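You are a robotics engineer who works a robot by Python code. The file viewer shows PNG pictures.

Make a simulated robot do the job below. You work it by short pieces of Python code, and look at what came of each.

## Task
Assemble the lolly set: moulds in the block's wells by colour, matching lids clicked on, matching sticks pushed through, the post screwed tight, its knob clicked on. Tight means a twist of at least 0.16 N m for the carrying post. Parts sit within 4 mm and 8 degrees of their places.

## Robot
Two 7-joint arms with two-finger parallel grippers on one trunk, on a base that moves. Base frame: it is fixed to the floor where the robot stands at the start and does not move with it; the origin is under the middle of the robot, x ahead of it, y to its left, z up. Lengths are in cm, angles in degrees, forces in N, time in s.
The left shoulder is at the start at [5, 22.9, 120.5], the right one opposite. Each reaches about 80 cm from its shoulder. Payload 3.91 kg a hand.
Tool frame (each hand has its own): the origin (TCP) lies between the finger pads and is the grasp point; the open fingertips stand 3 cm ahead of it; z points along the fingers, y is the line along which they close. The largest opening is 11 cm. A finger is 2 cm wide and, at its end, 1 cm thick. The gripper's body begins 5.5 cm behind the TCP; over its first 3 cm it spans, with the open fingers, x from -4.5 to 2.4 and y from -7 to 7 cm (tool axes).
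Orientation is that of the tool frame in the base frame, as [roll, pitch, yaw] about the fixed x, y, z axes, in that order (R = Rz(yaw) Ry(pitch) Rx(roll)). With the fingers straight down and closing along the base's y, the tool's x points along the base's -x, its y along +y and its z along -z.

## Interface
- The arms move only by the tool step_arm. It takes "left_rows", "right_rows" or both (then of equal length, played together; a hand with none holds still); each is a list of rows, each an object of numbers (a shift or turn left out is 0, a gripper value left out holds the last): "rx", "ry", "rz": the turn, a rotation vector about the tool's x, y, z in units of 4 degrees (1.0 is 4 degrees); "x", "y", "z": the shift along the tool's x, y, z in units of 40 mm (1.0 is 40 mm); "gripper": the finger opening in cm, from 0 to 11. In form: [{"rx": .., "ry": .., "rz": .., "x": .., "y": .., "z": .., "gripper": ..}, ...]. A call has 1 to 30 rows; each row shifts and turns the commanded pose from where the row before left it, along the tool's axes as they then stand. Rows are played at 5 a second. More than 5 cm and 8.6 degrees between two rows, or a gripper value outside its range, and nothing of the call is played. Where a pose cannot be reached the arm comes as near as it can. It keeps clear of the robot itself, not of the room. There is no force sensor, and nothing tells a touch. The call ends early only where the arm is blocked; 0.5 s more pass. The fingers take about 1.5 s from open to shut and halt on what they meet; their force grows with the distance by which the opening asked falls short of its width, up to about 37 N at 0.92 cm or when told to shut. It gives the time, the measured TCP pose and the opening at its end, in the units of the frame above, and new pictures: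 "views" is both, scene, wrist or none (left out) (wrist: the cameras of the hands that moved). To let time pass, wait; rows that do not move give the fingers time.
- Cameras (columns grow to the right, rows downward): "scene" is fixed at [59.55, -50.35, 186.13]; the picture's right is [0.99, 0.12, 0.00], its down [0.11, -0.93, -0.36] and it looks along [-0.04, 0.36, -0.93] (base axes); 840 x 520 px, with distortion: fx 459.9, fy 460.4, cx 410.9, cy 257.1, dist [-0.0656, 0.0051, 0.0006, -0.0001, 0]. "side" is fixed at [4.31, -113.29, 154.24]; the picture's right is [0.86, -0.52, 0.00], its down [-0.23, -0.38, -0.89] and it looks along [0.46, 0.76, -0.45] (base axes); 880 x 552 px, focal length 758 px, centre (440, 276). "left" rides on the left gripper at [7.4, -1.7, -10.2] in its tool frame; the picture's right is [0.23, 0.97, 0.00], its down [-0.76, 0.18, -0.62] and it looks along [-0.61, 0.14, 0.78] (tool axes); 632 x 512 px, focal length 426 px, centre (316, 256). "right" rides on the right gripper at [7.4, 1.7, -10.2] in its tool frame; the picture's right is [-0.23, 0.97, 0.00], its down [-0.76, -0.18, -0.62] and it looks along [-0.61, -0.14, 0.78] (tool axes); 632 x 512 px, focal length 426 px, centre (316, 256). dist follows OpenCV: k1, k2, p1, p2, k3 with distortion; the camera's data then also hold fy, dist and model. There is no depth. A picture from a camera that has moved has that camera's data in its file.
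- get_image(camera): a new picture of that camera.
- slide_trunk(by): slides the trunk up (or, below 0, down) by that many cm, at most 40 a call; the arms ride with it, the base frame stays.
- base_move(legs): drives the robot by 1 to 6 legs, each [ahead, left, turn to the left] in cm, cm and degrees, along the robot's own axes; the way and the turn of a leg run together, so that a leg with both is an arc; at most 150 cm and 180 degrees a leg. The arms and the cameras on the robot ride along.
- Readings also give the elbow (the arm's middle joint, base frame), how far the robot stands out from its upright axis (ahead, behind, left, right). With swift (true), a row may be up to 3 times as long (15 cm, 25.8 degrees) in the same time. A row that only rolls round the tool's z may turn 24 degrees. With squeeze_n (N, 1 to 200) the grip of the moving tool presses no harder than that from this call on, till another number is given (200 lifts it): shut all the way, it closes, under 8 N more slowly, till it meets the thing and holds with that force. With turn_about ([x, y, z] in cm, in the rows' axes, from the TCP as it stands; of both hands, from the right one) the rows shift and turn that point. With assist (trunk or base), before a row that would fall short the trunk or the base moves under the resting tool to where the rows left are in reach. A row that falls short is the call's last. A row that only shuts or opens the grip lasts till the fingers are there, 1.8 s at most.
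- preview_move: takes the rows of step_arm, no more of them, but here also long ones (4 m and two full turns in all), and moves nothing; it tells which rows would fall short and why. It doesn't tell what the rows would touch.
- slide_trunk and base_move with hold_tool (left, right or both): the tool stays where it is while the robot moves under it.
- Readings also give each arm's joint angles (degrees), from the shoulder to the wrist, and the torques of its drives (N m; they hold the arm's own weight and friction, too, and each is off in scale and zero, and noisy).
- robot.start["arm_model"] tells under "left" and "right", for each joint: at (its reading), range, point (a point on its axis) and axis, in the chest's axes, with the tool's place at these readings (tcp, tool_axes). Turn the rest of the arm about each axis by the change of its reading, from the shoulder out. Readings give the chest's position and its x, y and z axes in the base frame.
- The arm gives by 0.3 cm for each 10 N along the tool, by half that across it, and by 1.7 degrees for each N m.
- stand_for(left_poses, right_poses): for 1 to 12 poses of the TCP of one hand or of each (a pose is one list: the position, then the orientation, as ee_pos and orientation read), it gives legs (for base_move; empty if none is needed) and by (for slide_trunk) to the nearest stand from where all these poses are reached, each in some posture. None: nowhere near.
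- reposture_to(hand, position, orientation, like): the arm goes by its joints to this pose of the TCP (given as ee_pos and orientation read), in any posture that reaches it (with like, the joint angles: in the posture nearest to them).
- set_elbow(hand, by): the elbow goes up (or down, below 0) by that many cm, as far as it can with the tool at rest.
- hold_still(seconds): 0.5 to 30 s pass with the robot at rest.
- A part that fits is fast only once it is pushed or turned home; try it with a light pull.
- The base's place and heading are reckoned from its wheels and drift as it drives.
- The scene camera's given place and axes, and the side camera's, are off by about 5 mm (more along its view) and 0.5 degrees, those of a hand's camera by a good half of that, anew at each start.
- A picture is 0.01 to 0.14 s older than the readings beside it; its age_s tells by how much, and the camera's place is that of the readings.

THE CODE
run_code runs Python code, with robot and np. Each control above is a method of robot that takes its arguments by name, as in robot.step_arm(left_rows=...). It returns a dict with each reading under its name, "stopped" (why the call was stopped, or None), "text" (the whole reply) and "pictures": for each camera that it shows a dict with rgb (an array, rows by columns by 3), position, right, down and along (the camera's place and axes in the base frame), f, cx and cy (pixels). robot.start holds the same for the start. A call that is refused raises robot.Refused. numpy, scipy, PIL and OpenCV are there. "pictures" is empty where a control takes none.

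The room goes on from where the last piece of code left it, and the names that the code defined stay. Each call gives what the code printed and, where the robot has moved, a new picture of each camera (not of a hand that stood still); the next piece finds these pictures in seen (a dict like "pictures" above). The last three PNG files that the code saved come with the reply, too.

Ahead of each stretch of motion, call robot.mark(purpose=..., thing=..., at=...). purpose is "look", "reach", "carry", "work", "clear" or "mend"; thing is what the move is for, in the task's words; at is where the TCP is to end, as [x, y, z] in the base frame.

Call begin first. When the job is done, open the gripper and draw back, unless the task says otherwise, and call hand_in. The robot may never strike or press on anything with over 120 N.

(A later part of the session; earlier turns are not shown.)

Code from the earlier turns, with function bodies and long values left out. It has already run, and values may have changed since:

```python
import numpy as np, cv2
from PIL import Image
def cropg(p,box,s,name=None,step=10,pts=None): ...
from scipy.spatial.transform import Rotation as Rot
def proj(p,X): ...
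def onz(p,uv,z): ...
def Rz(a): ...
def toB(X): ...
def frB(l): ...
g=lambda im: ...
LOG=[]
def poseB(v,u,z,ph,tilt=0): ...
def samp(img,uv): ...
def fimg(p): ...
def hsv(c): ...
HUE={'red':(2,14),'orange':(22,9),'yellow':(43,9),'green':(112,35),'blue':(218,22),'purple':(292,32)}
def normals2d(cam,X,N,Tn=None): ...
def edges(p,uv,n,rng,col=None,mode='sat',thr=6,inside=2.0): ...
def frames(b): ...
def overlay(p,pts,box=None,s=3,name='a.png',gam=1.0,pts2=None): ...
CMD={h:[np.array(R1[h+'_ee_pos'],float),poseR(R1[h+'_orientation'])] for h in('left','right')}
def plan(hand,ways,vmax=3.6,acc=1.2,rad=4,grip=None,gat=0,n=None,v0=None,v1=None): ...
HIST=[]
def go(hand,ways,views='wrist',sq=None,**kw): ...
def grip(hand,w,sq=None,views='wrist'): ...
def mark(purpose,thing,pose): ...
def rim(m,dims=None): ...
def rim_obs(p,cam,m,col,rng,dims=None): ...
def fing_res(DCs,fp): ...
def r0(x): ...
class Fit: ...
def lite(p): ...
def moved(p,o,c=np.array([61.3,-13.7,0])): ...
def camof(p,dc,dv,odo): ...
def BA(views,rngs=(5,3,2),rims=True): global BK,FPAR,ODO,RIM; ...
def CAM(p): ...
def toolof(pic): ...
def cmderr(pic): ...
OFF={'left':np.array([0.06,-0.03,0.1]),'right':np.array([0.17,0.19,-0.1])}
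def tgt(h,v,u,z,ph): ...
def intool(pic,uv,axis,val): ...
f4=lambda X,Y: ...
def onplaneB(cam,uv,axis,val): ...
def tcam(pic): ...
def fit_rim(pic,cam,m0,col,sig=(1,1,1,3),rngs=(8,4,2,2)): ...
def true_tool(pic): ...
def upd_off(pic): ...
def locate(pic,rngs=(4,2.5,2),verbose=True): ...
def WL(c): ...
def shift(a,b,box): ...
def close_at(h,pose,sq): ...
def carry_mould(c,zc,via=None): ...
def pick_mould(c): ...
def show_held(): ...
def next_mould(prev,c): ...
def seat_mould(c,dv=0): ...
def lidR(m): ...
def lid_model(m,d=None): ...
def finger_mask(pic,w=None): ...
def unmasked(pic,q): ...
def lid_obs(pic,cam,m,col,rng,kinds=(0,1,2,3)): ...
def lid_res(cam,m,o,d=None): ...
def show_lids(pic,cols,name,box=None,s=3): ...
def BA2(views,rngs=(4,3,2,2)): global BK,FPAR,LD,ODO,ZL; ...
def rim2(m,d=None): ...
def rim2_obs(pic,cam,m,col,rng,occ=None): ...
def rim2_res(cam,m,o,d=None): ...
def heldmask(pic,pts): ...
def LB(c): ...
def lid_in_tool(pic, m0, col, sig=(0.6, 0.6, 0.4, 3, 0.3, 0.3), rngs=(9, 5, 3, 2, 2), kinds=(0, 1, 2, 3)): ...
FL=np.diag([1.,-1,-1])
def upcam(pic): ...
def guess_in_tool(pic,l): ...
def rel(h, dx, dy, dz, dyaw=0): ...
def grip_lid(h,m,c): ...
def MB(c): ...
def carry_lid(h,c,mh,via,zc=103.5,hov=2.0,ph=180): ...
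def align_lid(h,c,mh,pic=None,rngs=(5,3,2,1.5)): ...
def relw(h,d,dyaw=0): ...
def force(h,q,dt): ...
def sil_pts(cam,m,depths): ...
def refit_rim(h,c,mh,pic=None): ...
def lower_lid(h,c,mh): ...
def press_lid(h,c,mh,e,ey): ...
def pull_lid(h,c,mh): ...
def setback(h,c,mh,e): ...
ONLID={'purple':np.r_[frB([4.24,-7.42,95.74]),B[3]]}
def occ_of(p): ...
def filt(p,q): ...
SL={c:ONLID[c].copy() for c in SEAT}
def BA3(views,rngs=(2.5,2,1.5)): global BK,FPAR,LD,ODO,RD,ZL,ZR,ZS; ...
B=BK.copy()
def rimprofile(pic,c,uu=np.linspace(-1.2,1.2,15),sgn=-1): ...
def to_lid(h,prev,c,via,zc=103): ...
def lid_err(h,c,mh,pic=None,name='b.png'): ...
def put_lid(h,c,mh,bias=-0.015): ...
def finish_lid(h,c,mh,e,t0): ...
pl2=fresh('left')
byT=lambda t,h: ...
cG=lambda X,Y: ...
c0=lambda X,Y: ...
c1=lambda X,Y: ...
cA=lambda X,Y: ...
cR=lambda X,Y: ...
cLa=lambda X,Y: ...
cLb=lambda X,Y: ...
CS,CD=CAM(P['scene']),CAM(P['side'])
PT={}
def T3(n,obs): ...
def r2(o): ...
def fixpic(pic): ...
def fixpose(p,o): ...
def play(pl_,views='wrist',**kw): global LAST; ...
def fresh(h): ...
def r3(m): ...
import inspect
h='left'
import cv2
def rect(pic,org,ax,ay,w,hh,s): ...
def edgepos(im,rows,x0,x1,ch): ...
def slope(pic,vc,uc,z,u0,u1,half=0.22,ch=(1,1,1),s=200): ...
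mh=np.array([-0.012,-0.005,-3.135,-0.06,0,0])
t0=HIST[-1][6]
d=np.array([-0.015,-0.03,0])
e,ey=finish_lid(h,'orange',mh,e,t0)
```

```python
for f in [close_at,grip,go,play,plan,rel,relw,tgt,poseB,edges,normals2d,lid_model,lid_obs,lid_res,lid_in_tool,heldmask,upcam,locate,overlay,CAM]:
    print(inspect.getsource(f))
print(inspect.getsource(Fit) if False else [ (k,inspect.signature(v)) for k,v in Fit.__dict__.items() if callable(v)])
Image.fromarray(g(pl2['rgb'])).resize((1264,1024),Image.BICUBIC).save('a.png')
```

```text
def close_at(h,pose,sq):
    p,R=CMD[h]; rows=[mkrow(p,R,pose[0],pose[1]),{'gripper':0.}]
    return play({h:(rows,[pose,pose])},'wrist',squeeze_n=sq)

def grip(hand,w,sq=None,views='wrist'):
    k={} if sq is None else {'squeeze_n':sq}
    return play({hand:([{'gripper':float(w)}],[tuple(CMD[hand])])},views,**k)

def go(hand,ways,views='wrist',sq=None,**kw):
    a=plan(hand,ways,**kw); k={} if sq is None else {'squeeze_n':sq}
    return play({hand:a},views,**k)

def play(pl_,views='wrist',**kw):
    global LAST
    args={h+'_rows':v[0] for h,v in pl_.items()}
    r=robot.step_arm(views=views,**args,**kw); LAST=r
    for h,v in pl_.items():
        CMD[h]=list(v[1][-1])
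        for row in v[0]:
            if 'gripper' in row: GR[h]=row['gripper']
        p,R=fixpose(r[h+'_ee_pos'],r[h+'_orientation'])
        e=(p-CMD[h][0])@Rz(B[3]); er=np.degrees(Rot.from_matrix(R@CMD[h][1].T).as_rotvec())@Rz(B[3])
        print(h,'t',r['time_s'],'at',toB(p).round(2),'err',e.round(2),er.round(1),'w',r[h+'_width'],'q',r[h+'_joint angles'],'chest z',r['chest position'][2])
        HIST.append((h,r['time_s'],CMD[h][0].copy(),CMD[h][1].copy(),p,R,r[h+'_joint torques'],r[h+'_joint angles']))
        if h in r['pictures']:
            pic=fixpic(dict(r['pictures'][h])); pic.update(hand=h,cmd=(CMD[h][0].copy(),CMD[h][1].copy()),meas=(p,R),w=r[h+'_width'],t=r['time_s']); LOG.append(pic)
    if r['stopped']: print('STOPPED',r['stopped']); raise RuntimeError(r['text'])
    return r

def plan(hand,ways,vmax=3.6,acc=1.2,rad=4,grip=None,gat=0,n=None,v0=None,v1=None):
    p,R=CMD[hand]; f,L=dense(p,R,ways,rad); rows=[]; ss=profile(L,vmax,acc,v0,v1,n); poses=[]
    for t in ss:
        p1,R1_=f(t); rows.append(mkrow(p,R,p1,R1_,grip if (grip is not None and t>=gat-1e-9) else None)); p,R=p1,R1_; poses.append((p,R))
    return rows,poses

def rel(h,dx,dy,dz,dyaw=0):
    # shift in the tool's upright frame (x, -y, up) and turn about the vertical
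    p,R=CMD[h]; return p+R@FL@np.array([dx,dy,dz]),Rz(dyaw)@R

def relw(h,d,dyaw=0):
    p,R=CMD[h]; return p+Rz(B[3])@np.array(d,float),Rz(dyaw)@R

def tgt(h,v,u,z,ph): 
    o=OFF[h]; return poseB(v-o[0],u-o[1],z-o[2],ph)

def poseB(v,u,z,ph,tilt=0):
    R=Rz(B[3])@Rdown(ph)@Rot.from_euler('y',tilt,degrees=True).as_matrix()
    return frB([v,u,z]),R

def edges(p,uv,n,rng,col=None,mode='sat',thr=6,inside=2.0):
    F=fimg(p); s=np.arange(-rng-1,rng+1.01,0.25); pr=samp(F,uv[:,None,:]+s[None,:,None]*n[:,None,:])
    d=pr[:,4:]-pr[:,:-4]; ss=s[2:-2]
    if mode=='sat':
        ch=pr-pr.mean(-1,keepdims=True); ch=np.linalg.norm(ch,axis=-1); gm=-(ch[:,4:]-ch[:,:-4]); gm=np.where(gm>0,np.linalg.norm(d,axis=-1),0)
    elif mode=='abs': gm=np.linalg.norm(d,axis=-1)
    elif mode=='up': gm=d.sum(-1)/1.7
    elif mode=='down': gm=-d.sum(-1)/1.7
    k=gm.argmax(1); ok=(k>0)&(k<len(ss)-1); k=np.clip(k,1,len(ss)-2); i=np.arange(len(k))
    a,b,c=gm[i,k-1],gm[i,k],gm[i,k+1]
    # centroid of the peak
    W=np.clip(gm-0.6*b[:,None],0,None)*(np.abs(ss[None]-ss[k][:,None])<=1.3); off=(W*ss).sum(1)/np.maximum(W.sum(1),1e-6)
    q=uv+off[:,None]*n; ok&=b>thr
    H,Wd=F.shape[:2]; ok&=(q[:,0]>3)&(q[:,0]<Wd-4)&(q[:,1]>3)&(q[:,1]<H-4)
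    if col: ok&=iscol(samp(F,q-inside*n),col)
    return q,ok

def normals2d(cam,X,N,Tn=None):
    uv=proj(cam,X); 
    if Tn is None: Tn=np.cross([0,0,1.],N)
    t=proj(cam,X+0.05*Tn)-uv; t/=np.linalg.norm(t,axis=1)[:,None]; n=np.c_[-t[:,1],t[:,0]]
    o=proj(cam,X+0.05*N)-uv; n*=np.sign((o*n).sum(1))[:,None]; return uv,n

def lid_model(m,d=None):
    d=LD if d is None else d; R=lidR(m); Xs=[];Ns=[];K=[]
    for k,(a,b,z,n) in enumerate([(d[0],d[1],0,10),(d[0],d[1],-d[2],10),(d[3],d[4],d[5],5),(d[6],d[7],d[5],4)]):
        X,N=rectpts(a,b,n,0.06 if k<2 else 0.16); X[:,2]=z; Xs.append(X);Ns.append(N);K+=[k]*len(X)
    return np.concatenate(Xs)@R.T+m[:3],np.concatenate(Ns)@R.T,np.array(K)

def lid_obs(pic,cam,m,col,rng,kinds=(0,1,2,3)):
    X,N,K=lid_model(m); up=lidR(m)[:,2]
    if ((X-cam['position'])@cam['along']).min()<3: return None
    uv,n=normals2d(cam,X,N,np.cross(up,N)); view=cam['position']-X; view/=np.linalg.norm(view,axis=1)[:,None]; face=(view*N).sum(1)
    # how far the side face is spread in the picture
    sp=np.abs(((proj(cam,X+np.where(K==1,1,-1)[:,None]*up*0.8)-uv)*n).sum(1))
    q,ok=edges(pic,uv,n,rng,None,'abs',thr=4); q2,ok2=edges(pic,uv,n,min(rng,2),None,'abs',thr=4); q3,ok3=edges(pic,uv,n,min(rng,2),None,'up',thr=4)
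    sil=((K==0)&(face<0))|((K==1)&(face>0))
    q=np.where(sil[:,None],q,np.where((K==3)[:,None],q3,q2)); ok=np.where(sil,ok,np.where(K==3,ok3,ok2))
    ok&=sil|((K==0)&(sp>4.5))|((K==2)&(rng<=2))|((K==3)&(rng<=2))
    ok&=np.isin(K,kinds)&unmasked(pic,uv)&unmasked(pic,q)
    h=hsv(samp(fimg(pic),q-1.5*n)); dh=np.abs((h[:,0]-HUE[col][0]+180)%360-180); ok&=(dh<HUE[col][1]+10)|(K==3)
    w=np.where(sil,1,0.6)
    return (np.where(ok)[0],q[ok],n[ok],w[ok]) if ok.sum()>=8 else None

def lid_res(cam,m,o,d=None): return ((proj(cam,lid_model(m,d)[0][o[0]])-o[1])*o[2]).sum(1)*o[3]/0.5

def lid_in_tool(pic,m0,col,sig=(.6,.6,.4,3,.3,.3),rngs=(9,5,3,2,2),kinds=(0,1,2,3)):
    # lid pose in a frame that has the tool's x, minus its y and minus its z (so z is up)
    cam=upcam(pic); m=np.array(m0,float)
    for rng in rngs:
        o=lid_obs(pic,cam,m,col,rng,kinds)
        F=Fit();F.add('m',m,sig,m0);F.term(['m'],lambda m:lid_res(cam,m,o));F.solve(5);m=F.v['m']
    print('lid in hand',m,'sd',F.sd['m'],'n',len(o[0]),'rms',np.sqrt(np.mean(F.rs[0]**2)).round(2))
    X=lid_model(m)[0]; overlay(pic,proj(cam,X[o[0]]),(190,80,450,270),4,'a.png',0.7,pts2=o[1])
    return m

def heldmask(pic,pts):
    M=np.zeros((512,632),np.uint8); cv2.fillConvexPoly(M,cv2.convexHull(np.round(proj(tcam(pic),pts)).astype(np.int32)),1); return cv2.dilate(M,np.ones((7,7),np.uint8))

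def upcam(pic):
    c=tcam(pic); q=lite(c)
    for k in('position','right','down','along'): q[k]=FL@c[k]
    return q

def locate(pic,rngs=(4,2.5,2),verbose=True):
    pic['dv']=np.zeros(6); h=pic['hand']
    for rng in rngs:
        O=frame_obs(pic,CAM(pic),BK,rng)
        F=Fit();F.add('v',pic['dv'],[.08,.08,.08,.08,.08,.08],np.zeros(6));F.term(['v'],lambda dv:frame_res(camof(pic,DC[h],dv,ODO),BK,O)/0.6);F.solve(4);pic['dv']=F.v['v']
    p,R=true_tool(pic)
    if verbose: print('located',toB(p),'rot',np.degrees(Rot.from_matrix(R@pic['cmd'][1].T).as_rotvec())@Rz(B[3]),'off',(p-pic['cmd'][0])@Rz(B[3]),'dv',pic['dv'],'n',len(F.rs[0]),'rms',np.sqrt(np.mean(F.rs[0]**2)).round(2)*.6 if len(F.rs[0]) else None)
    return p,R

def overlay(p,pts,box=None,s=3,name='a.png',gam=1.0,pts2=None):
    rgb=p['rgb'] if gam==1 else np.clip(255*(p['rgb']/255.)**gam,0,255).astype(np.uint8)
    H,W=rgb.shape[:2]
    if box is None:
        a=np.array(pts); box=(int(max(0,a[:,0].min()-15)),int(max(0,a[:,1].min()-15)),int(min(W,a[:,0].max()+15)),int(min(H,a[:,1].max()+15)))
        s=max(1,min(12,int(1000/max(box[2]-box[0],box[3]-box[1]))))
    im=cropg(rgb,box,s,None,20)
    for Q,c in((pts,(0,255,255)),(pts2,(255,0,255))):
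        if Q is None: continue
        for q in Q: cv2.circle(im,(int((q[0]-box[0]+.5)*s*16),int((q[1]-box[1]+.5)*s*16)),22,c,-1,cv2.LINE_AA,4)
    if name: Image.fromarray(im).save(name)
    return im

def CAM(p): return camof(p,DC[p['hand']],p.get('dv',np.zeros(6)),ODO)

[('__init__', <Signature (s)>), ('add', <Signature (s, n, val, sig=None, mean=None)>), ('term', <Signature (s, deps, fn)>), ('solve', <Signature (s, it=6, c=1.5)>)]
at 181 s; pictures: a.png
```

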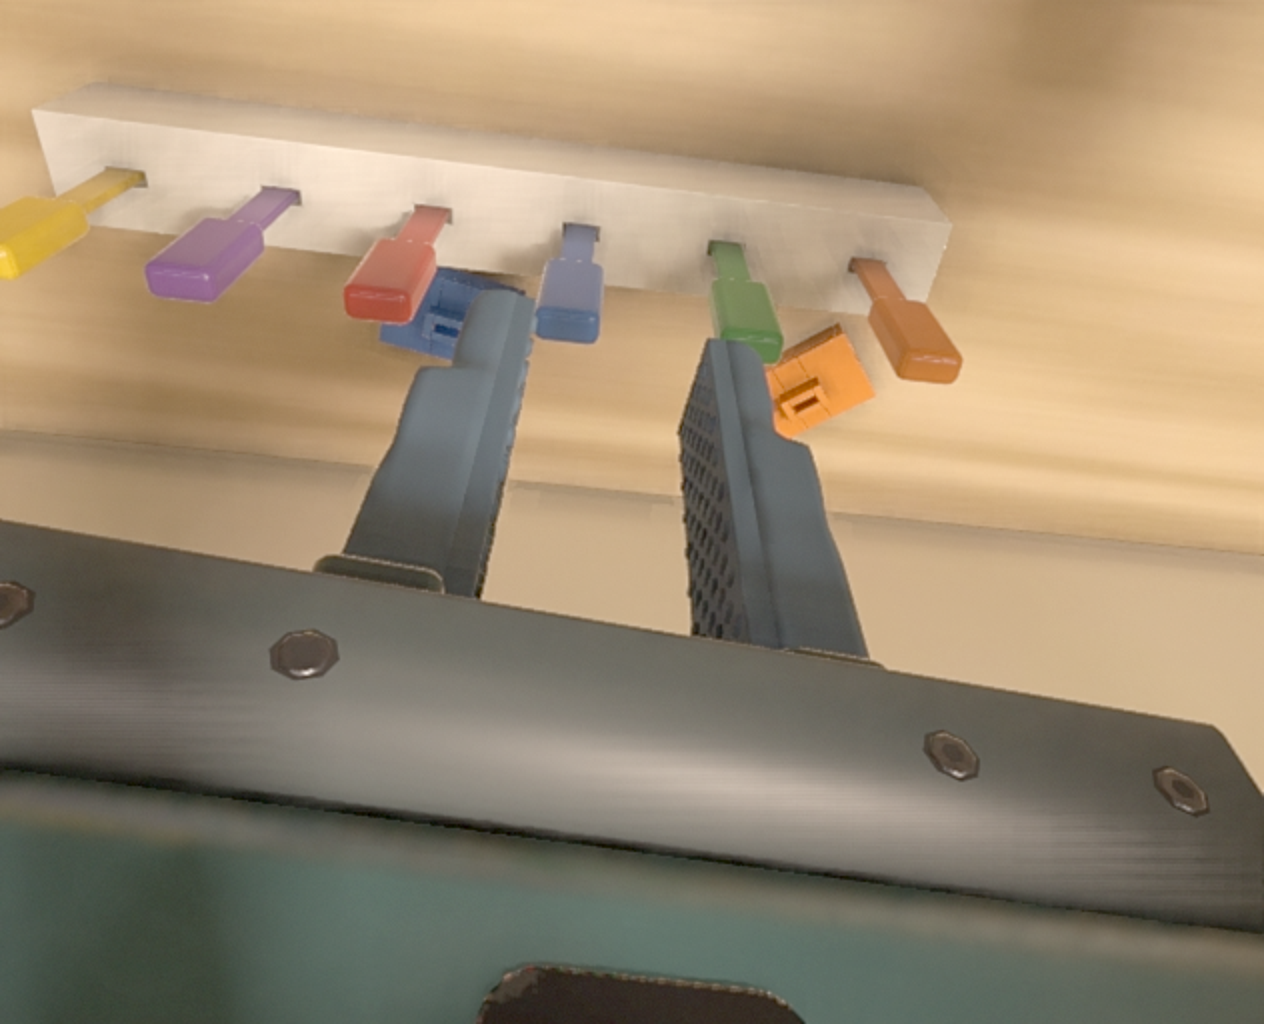

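```python
from scipy.spatial import ConvexHull
_dirs=np.array([[np.cos(e)*np.cos(a),np.cos(e)*np.sin(a),np.sin(e)] for e in np.radians([0,22,45,68,90]) for a in np.radians([0,22,45,68,90])])
def rbox(hx,hy,z0,z1,r):
    out=[]
    for sx in(-1,1):
        for sy in(-1,1):
            for sz,z in((-1,z0+r),(1,z1-r)):
                out.append(np.array([sx*(hx-r),sy*(hy-r),z])+r*_dirs*[sx,sy,sz])
    return np.concatenate(out)
SD=np.array([0.44,0.83,4.0,0.2,0.15,0.5,7.4,0.1])  # handle half x,y, length, radius; blade half x,y, length, radius
def stick_parts(d): return [rbox(d[0],d[1],0,d[2],d[3]),rbox(d[4],d[5],-d[6],0.3,d[7])]
def sw(m,L): return L@lidR(m).T+m[:3]
def contour(cam,m,L,step=3.):
    uv=proj(cam,sw(m,L)); hv=ConvexHull(uv).vertices; P=uv[hv]; Q=np.roll(P,-1,0); ln=np.linalg.norm(Q-P,axis=1); cs=np.r_[0,np.cumsum(ln)]
    s=np.arange(0.5*step,cs[-1],step); k=np.searchsorted(cs,s)-1; t=(s-cs[k])/ln[k]; tg=(Q-P)[k]/ln[k][:,None]
    i0=hv[k]; i1=np.roll(hv,-1)[k]; dep=(sw(m,L)-cam['position'])@cam['along']; t=t/dep[i1]/(t/dep[i1]+(1-t)/dep[i0])
    return i0,i1,t[:,None],np.c_[tg[:,1],-tg[:,0]],P
def inhull(P,uv,mg=0):
    P=P.astype(np.float32); return np.array([cv2.pointPolygonTest(P,(float(a),float(b)),True)>-mg for a,b in uv])
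def stick_obs(pic,cam,m,col,rng,d=None,zmin=-99,hand=True,step=3.,colchk=True,thr=5):
    d=SD if d is None else d; parts=stick_parts(d); C=[contour(cam,m,L,step) for L in parts]; O=[]
    for k,(L,(i0,i1,t,n,P)) in enumerate(zip(parts,C)):
        X=L[i0]*(1-t)+L[i1]*t; uv=proj(cam,sw(m,X)); ok=~inhull(C[1-k][4],uv,1.5)&(X[:,2]>zmin)
        H,W=pic['rgb'].shape[:2]; ok&=(uv[:,0]>8)&(uv[:,0]<W-8)&(uv[:,1]>8)&(uv[:,1]<H-8)
        if hand and ok.any(): ok[ok]&=unmasked(pic,uv[ok])
        if not ok.any(): continue
        i=np.where(ok)[0]; q,o2=edges(pic,uv[i],n[i],rng,None,'abs',thr=thr)
        if colchk:
            hs=hsv(samp(fimg(pic),q-1.3*n[i])); o2&=np.abs((hs[:,0]-HUE[col][0]+180)%360-180)<HUE[col][1]+12
        i=i[o2]; O.append((k,i0[i],i1[i],t[i],q[o2],n[i]))
    return O
def stick_uv(cam,m,O,d=None):
    parts=stick_parts(SD if d is None else d); return [proj(cam,sw(m,parts[k][i0]*(1-t)+parts[k][i1]*t)) if len(t) else np.zeros((0,2)) for k,i0,i1,t,q,n in O]
def stick_res(cam,m,O,d=None):
    return np.concatenate([np.zeros(0)]+[((uv-o[4])*o[5]).sum(1) for uv,o in zip(stick_uv(cam,m,O,d),O)])/0.5
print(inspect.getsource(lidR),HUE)
STK={c:np.r_[frB([16.72,u,93.95]),B[3],0,0] for c,u in dict(yellow=-12.3,purple=-7.3,red=-2.25,blue=2.6,green=7.55,orange=12.45).items()}
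cam=CAM(pl2); print(pl2.get('dv'),toB(cam['position']))
pts=np.concatenate([proj(cam,sw(STK[c],L[i0]*(1-t)+L[i1]*t)) for c in STK for L in stick_parts(SD) for i0,i1,t,n,P in [contour(cam,STK[c],L)]])
overlay(pl2,pts,(0,70,500,210),2,'a.png',0.7)
sp=seen['side']; print(type(CD),[p['t'] for p in LOG if p['hand']=='left' and p['t']>145])
```

```text
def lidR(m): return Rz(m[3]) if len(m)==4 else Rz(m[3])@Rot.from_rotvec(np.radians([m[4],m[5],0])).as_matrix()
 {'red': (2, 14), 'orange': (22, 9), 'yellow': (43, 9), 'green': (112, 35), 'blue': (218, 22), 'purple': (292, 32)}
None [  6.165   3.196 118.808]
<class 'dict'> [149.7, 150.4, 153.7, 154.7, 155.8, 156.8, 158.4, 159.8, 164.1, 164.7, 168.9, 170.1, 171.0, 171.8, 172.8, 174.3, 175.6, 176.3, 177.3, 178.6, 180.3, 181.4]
at 181 s; pictures: a.png
```

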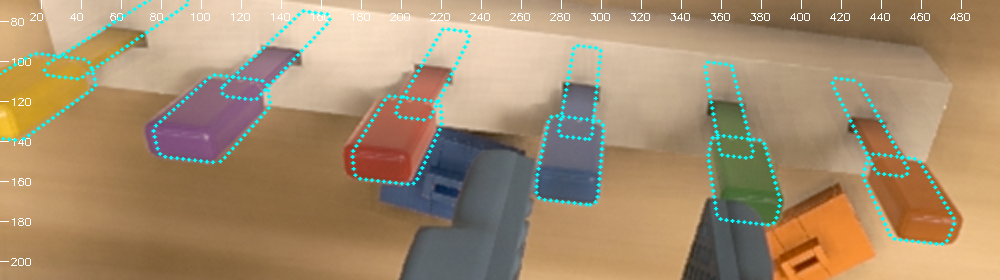

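```python
ps=dict(seen['side']); pc=dict(seen['scene'])
p164=[p for p in LOG if p['t']==164.1][0]; p149=[p for p in LOG if p['t']==149.7][0]
pl2['dv']=np.array([-0.11,0.02,0.06,0.01,0.08,-0.12]); 
for p in (p164,p149): p['dv']=pl2['dv'].copy()
views=[(pl2,CAM(pl2),True,3.),(ps,CD,False,1.5),(pc,CS,False,1.5)]
S0={c:STK[c].copy() for c in STK}; SD0=SD.copy()
for rng in (5,3,2,1.5):
    F=Fit(); F.add('d',SD,[.1,.1,.2,.05,.05,.1,1e-4,1e-4],SD0); OO={}
    F.add('z',np.zeros(1),[0.3],np.zeros(1))
    for c in STK:
        F.add(c,STK[c],[.4,.4,.3,3,3,3],S0[c]); F.term([c,'z'],lambda m,z:(m[2:3]-93.95-z)/0.02)
        for j,(p,cam,hd,st) in enumerate(views):
            O=stick_obs(p,cam,STK[c],c,rng if hd else min(rng,1.5),zmin=-3.4,hand=hd,step=st,colchk=hd); OO[c,j]=O
            if not hd and rng>3: continue
            F.term([c,'d'],lambda m,d,O=O,cam=cam,w=(1 if hd else .5):stick_res(cam,m,O,d)*w)
    F.solve(4); SD=F.v['d']
    for c in STK: STK[c]=F.v[c]
print(SD,F.sd['d'])
for c in STK: print(c,toB(STK[c][:3]),'top',toB(sw(STK[c],np.array([0,0,SD[2]]))),STK[c][3:]-[B[3],0,0],F.sd[c])
def showstk(j,box,s,name):
    p,cam=views[j][:2]
    return overlay(p,np.concatenate([x for c in STK for x in stick_uv(cam,STK[c],OO[c,j])]),box,s,name,0.7,pts2=np.concatenate([o[4] for c in STK for o in OO[c,j]]))
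showstk(0,(60,80,330,190),5,'a.png'); showstk(1,(480,220,570,350),8,'b.png');
```

```text
[0.464 0.876 3.956 0.265 0.162 0.523 7.4   0.1  ] [0.01  0.009 0.046 0.026 0.014 0.014 0.    0.   ]
yellow [ 16.773 -12.469  94.23 ] top [ 16.613 -12.454  98.183] [-2.016 -0.141 -2.312] [0.008 0.027 0.037 1.007 0.656 0.452]
purple [16.754 -7.468 94.242] top [16.626 -7.468 98.196] [ 1.257 -0.043 -1.86 ] [0.014 0.027 0.04  1.012 0.464 0.359]
red [16.744 -2.474 94.329] top [16.588 -2.437 98.282] [-0.928 -0.501 -2.265] [0.015 0.017 0.05  0.962 0.236 0.371]
blue [16.697  2.363 94.261] top [16.621  2.468 98.215] [-0.374 -1.513 -1.104] [0.044 0.052 0.047 1.481 1.013 0.552]
green [16.776  7.437 94.237] top [16.631  7.414 98.19 ] [-1.783  0.407 -2.088] [0.025 0.01  0.041 1.758 0.307 0.533]
orange [16.787 12.431 94.24 ] top [16.653 12.428 98.194] [-0.335  0.055 -1.947] [0.027 0.013 0.04  0.914 0.412 0.396]
at 181 s; pictures: a.png, b.png
```

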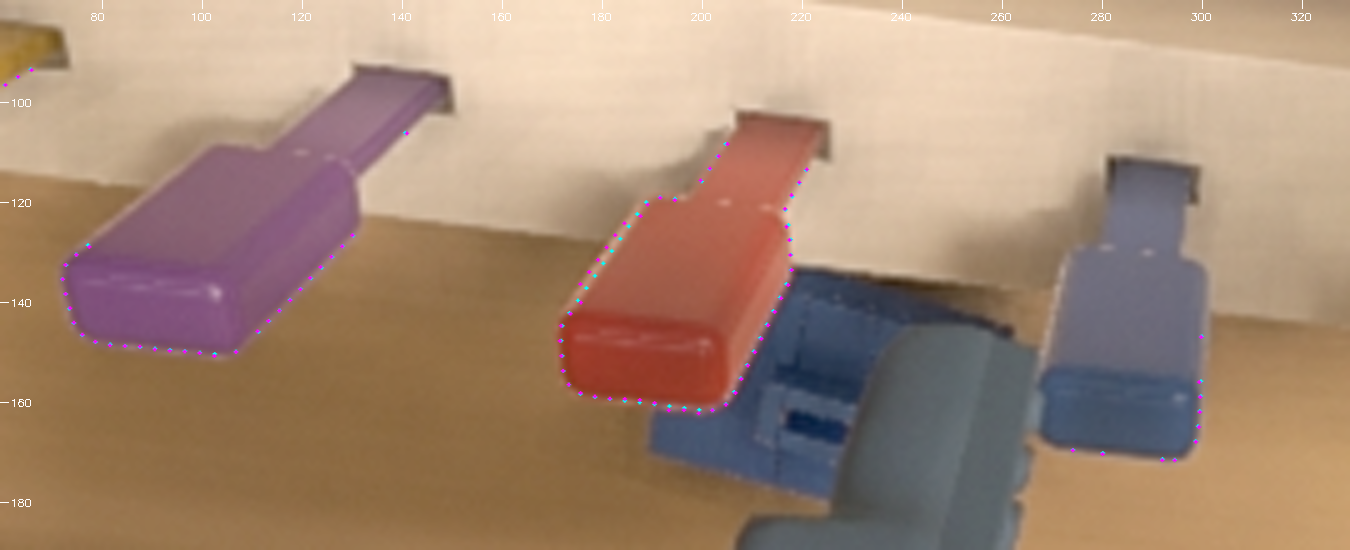

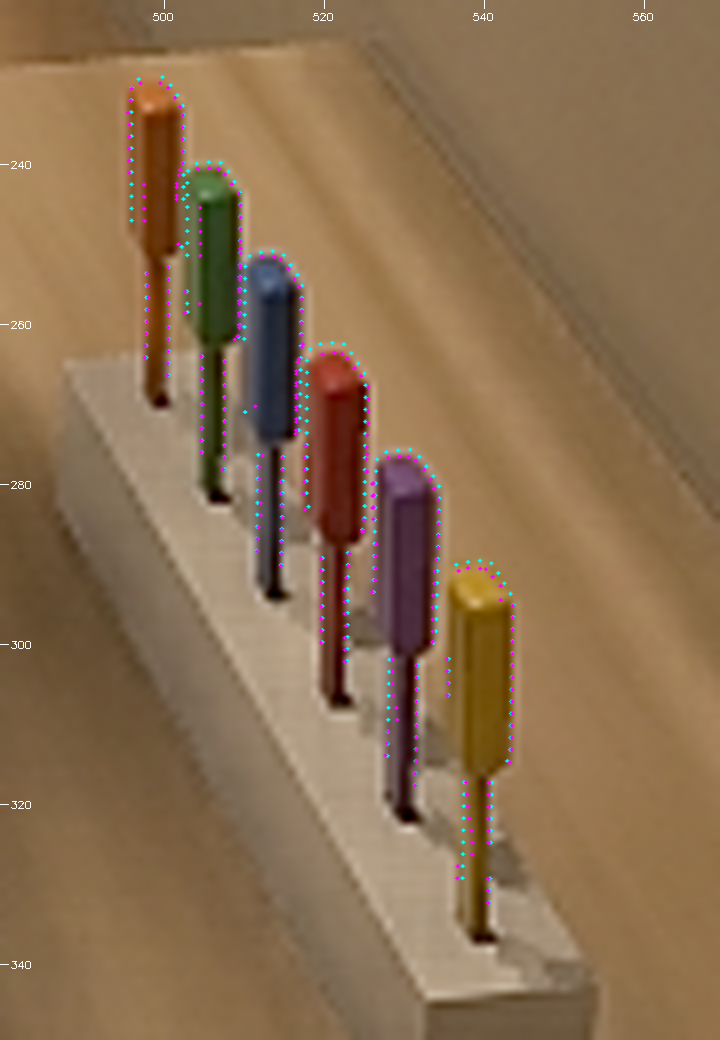

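```python
SU=dict(yellow=-12.46,purple=-7.47,red=-2.47,blue=2.47,green=7.45,orange=12.44); SV=16.93; ZG=98.2
OFF['left']=np.array([0.1,-0.07,0.17])
def to_stick(h,prev,c,zc,via=[],ph=90,wid=2.8):
    w0=CMD[h][0].copy(); w0[2]=zc; w=tgt(h,SV-0.08,SU[c],ZG+0.05,ph)
    ways=[(w0,CMD[h][1])]+[tgt(h,*x) for x in via]+[tgt(h,SV-0.08,SU[c],max(zc-1,104.3),ph),w]
    a=plan(h,ways,vmax=3.4,acc=1.0,rad=2.6); t=robot.preview_move(**{h+'_rows':a[0]})['text']; assert t.startswith('every'),t
    print(len(a[0]),'rows',np.array([toB(p) for p,R in a[1]]).round(1).tolist())
    return w0,w,a
w0,w,a=to_stick('left','orange lid','orange',104)
```

```text
20 rows [[-4.3, 0.1, 99.7], [-4.3, 0.1, 101.8], [-3.8, 0.4, 103.7], [-2.4, 1.2, 104.0], [-0.8, 2.2, 104.0], [0.8, 3.1, 104.0], [2.4, 4.0, 104.0], [3.9, 4.9, 104.1], [5.5, 5.9, 104.1], [7.1, 6.8, 104.1], [8.7, 7.7, 104.1], [10.2, 8.7, 104.1], [11.8, 9.6, 104.1], [13.4, 10.5, 104.1], [15.0, 11.5, 104.1], [16.3, 12.2, 103.8], [16.7, 12.5, 102.2], [16.8, 12.5, 100.2], [16.8, 12.5, 98.9], [16.8, 12.5, 98.1]]
at 181 s; pictures: scene, side
```

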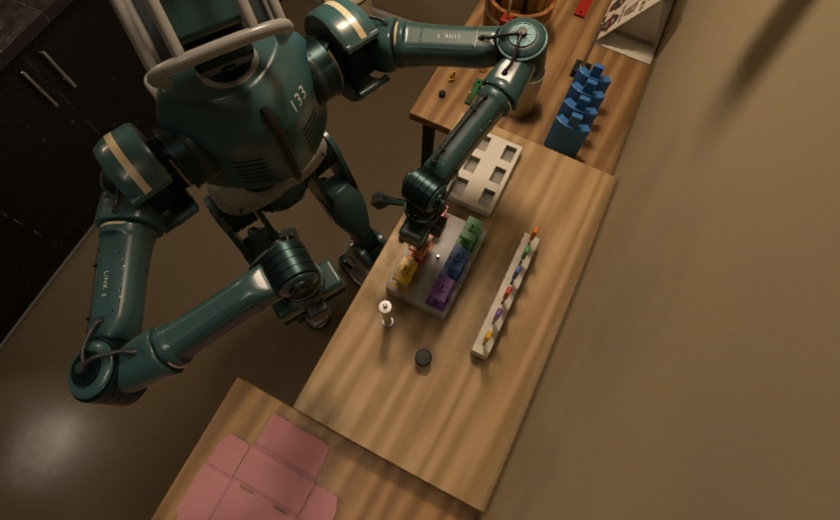

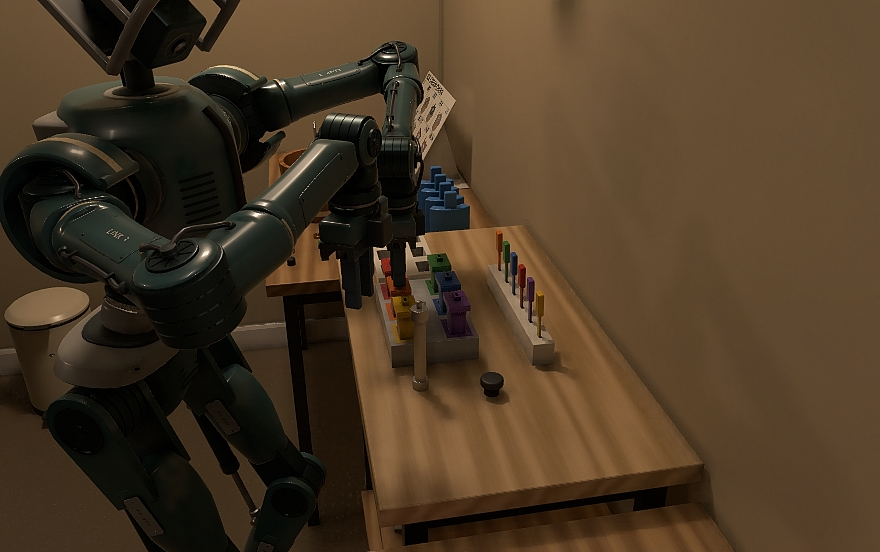

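```python
mark('clear','orange lid',(w0,)); grip('left',2.8,views='none')
mark('reach','orange stick',w); play({'left':a})
def guess_stick(pic,m):
    p,R=true_tool(pic); Ru=R@FL; Rs=Ru.T@lidR(m); yaw=np.degrees(np.arctan2(Rs[1,0],Rs[0,0])); rv=np.degrees(Rot.from_matrix(Rz(-yaw)@Rs).as_rotvec())
    return np.r_[Ru.T@(m[:3]-p),yaw,rv[:2]]
pic=LOG[-1]; pic['dv']=pl2['dv'].copy()
s0=guess_stick(pic,STK['orange']); print(s0)
cam=upcam(pic)
pts=np.concatenate([proj(cam,sw(s0,L[i0]*(1-t)+L[i1]*t)) for L in stick_parts(SD) for i0,i1,t,n,P in [contour(cam,s0,L)]])
overlay(pic,pts,(220,50,400,310),4,'a.png',0.7);
```

```text
left t 182.0 at [-4.46 -0.01 98.66] err [-0.13 -0.08  0.02] [0.1 0.  0.1] w 2.8 q [104.1, 40.7, -110.5, 123.7, 92.8, -75.0, 102.8] chest z 119.96
left t 186.4 at [16.8  12.61 98.11] err [0.05 0.1  0.03] [0.3 0.  0.3] w 2.8 q [97.5, 54.3, -106.9, 87.1, 94.9, -79.7, -35.8] chest z 120.52
[ -0.203  -0.114  -4.096 -90.566  -0.168  -1.941]
at 186 s; pictures: scene, left, side, a.png
```

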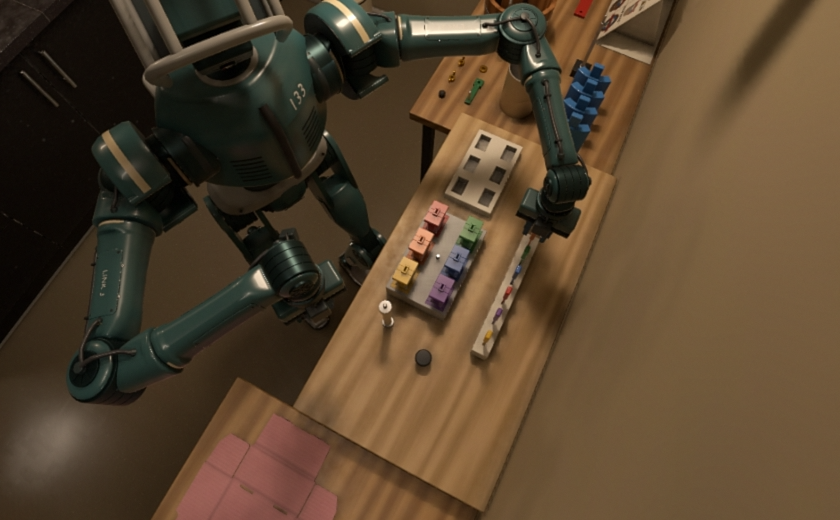

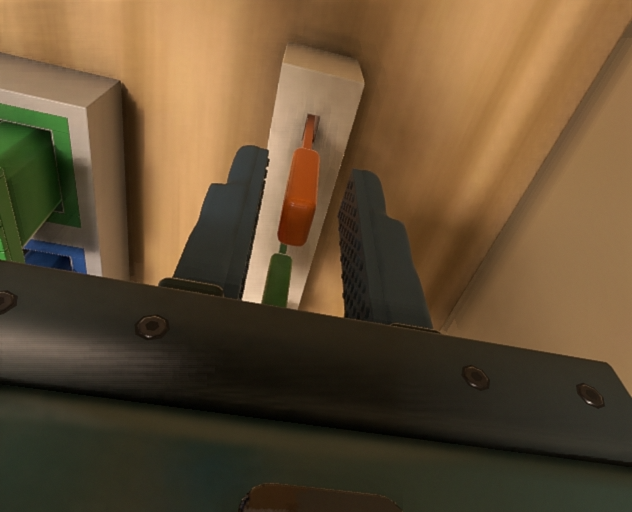

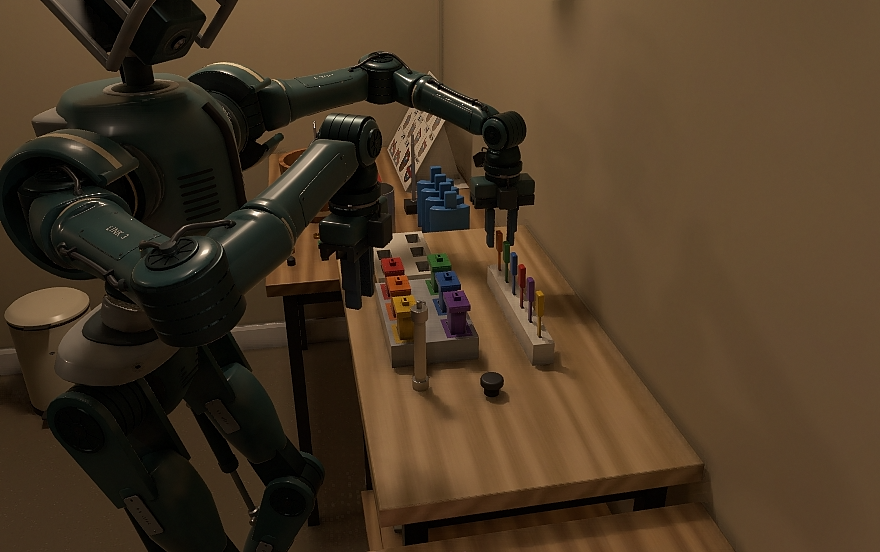

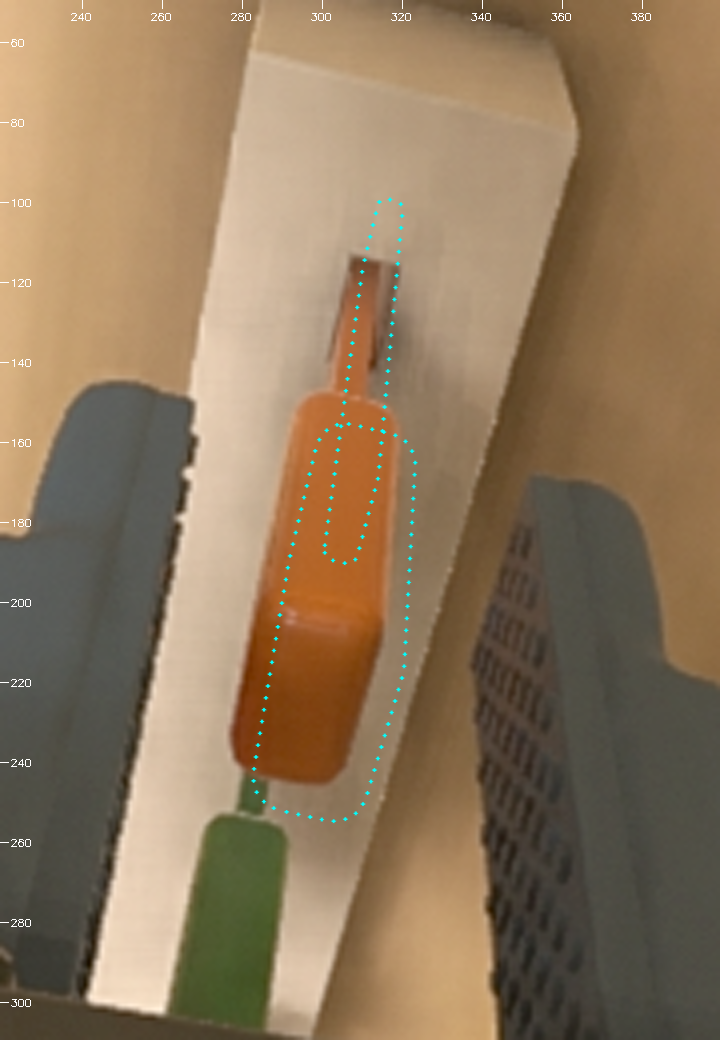

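```python
def stick_in_tool(pic,s0,col,sig=(.4,.3,.12,2,.7,1.0),rngs=(10,6,3,2,1.5),zmin=-3.2,name='a.png',box=(240,50,380,260),fitd=None,thr=5):
    cam=upcam(pic); m=np.array(s0,float); d=SD.copy()
    for rng in rngs:
        O=stick_obs(pic,cam,m,col,rng,d=d,zmin=zmin,colchk=False,step=2.5,thr=thr)
        if rng>4: O=[o for o in O if o[0]==0]
        F=Fit();F.add('m',m,sig,s0); F.add('d',d,fitd if (fitd is not None and rng<=3) else [1e-4]*8,SD)
        F.term(['m','d'],lambda m,d:stick_res(cam,m,O,d)); F.solve(4,c=4 if rng>4 else 1.5); m=F.v['m']; d=F.v['d']
    print('stick in hand',m,'sd',F.sd['m'],'n',[len(o[3]) for o in O],'rms',np.sqrt(np.mean(F.rs[0]**2)).round(2),d if fitd is not None else '')
    if name: overlay(pic,np.concatenate(stick_uv(cam,m,O,d)),box,5,name,0.7,pts2=np.concatenate([o[4] for o in O]))
    return m
s1=stick_in_tool(pic,s0+[0.2,0.15,0,0,0,0],'orange',fitd=[.03,.03,.05,.05,.02,.02,1e-4,1e-4])
cam=upcam(pic); zr=s1[2]-(94.22-90.08)
for uv in [(307,113.5),(319.5,115.5),(301.5,139.5),(313.5,141.5),(282,63),(364,83)]: print(uv,onz(cam,np.array(uv),zr))
print('blade at rack top',sw(s1,np.array([0,0,-4.14])))
```

```text
stick in hand [  0.063   0.098  -4.116 -90.328   0.026  -2.233] sd [0.061 0.01  0.107 0.4   0.582 0.108] n [90, 9] rms 0.61 [0.483 0.872 3.946 0.299 0.137 0.521 7.4   0.1  ]
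(307, 113.5) [ 0.605  0.173 -8.256]
(319.5, 115.5) [ 0.646 -0.388 -8.256]
(301.5, 139.5) [-0.638  0.159 -8.256]
(313.5, 141.5) [-0.605 -0.403 -8.256]
(282, 63) [ 2.427  1.635 -8.256]
(364, 83) [ 2.44  -1.902 -8.256]
blade at rack top [ 0.064 -0.064 -8.253]
at 186 s; pictures: a.png
```

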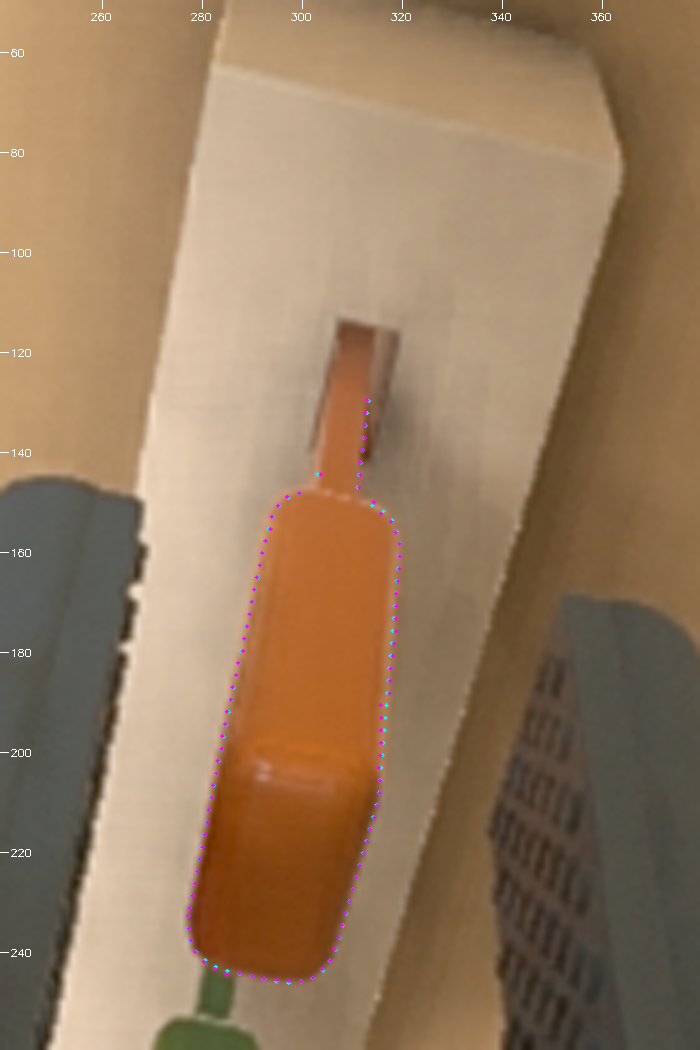

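```python
SD[:6]=[0.478,0.873,3.95,0.29,0.15,0.52]
close_at('left',rel('left',0.03,-0.115,0,0),35)
pic=LOG[-1]; pic['dv']=pl2['dv'].copy()
cropg(g(pic['rgb']),(240,50,380,260),5,'a.png',10);
print('force',force('left',HIST[-1][7],np.array(HIST[-1][6])-HIST[-2][6]))
```

```text
left t 187.3 at [16.88 12.64 98.08] err [0.02 0.1  0.  ] [ 0.2 -0.  -0.2] w 0.92 q [97.4, 54.1, -106.7, 86.8, 94.9, -79.7, -36.4] chest z 120.52
force [-1.065  0.113  0.176]
at 187 s; pictures: scene, left, side, a.png
```

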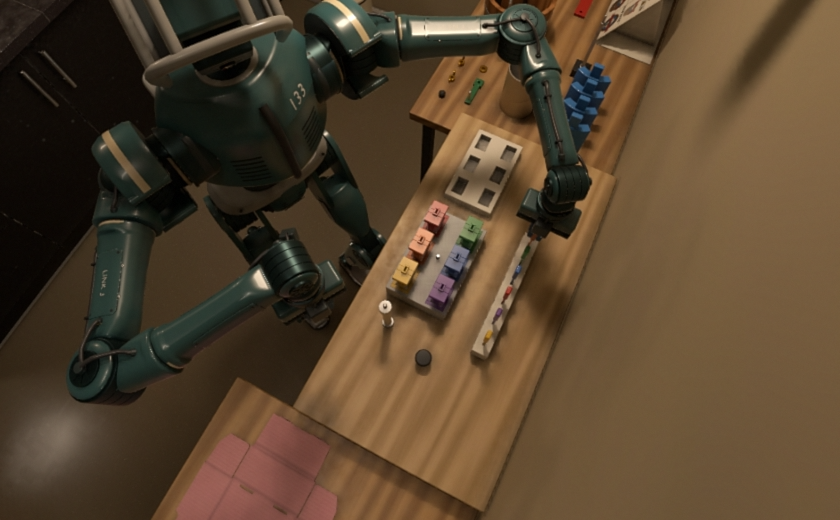

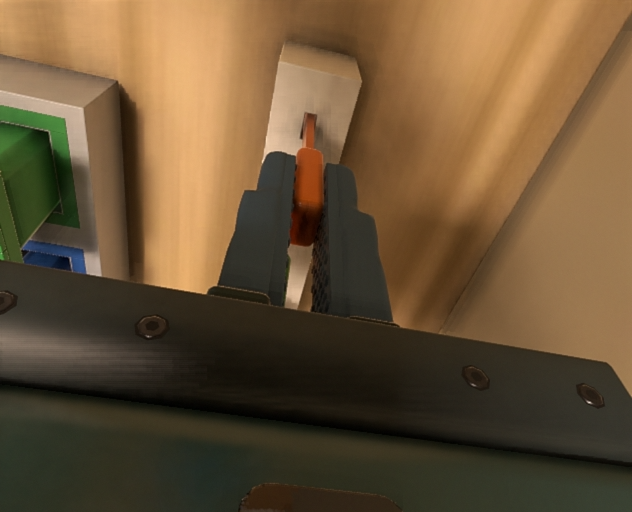

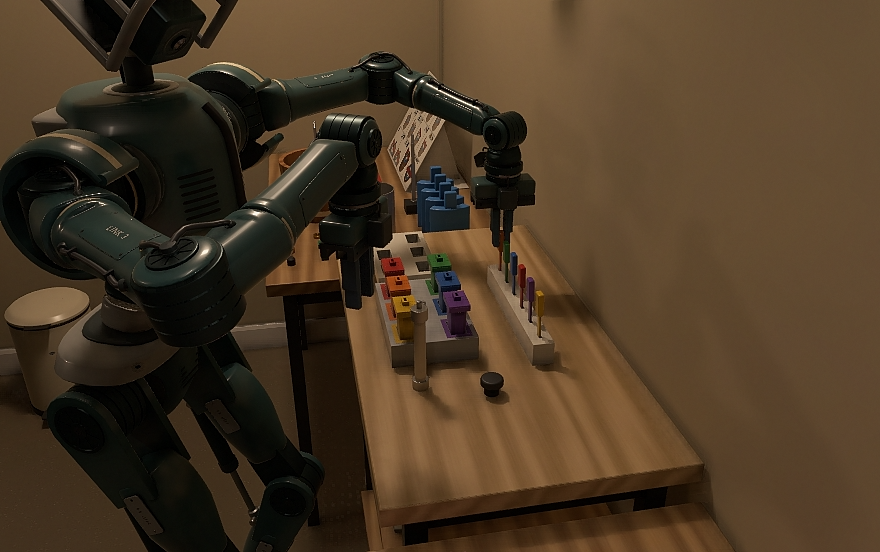

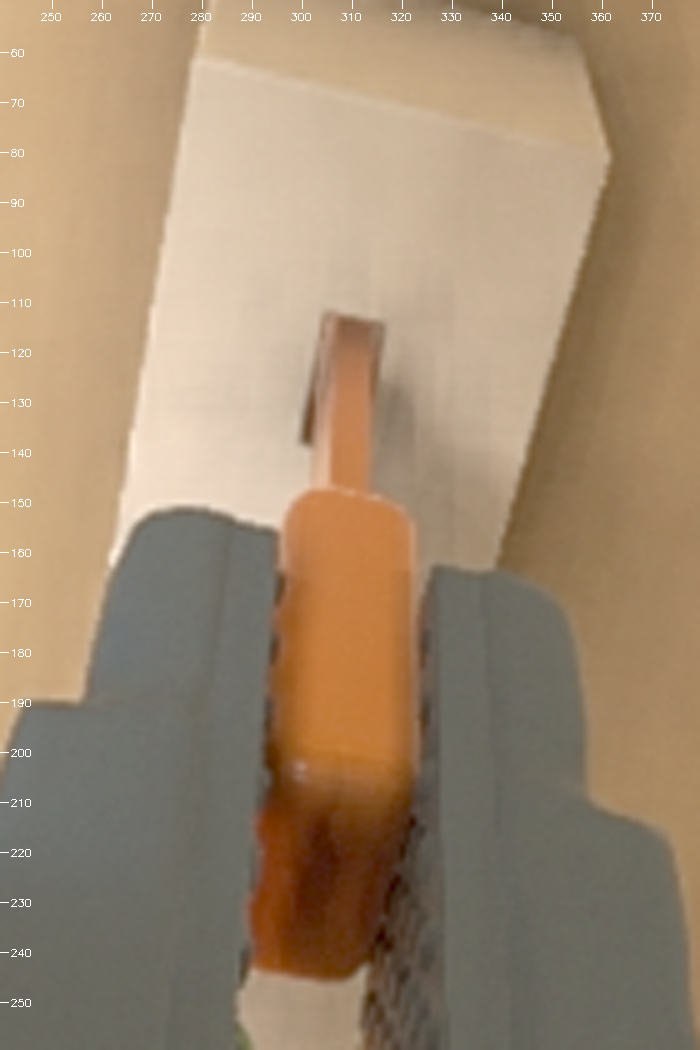

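```python
def carry_stick(h,c,zc,zh,via=[],ph=90,dxy=(0,0)):
    v,u=toB(ONLID[c][:3])[:2]+np.array(dxy); w0=CMD[h][0].copy(); w0[2]=zc
    ways=[(w0,CMD[h][1])]+[tgt(h,*x) for x in via]+([tgt(h,v,u,zc,ph)] if zc-zh>1.2 else [])+[tgt(h,v,u,zh,ph)]
    a=plan(h,ways,vmax=3.2,acc=0.9,rad=3.5); t=robot.preview_move(**{h+'_rows':a[0]})['text']; assert t.startswith('every'),t
    mark('carry',c+' stick',tgt(h,v,u,100.6,ph)); play({h:a})
carry_stick('left','orange',110.8,109.8)
pic=LOG[-1]; locate(pic)
cropg(g(pic['rgb']),(250,50,370,170),9,'a.png',10); cropg(g(seen['side']['rgb']),(365,190,435,310),8,'b.png',10);
```

```text
left t 191.0 at [ -4.28   0.07 109.77] err [0.02 0.01 0.14] [ 0.2 -0.  -0.2] w 0.92 q [113.3, 42.2, -98.7, 121.0, 108.5, -87.7, 9.0] chest z 120.25
located [ -4.216  -0.031 109.925] rot [ 0.125  0.022 -0.236] off [ 0.081 -0.09   0.295] dv [-0.03   0.032  0.099  0.025  0.069 -0.062] n 50 rms 0.18
at 191 s; pictures: scene, left, side, a.png, b.png
```

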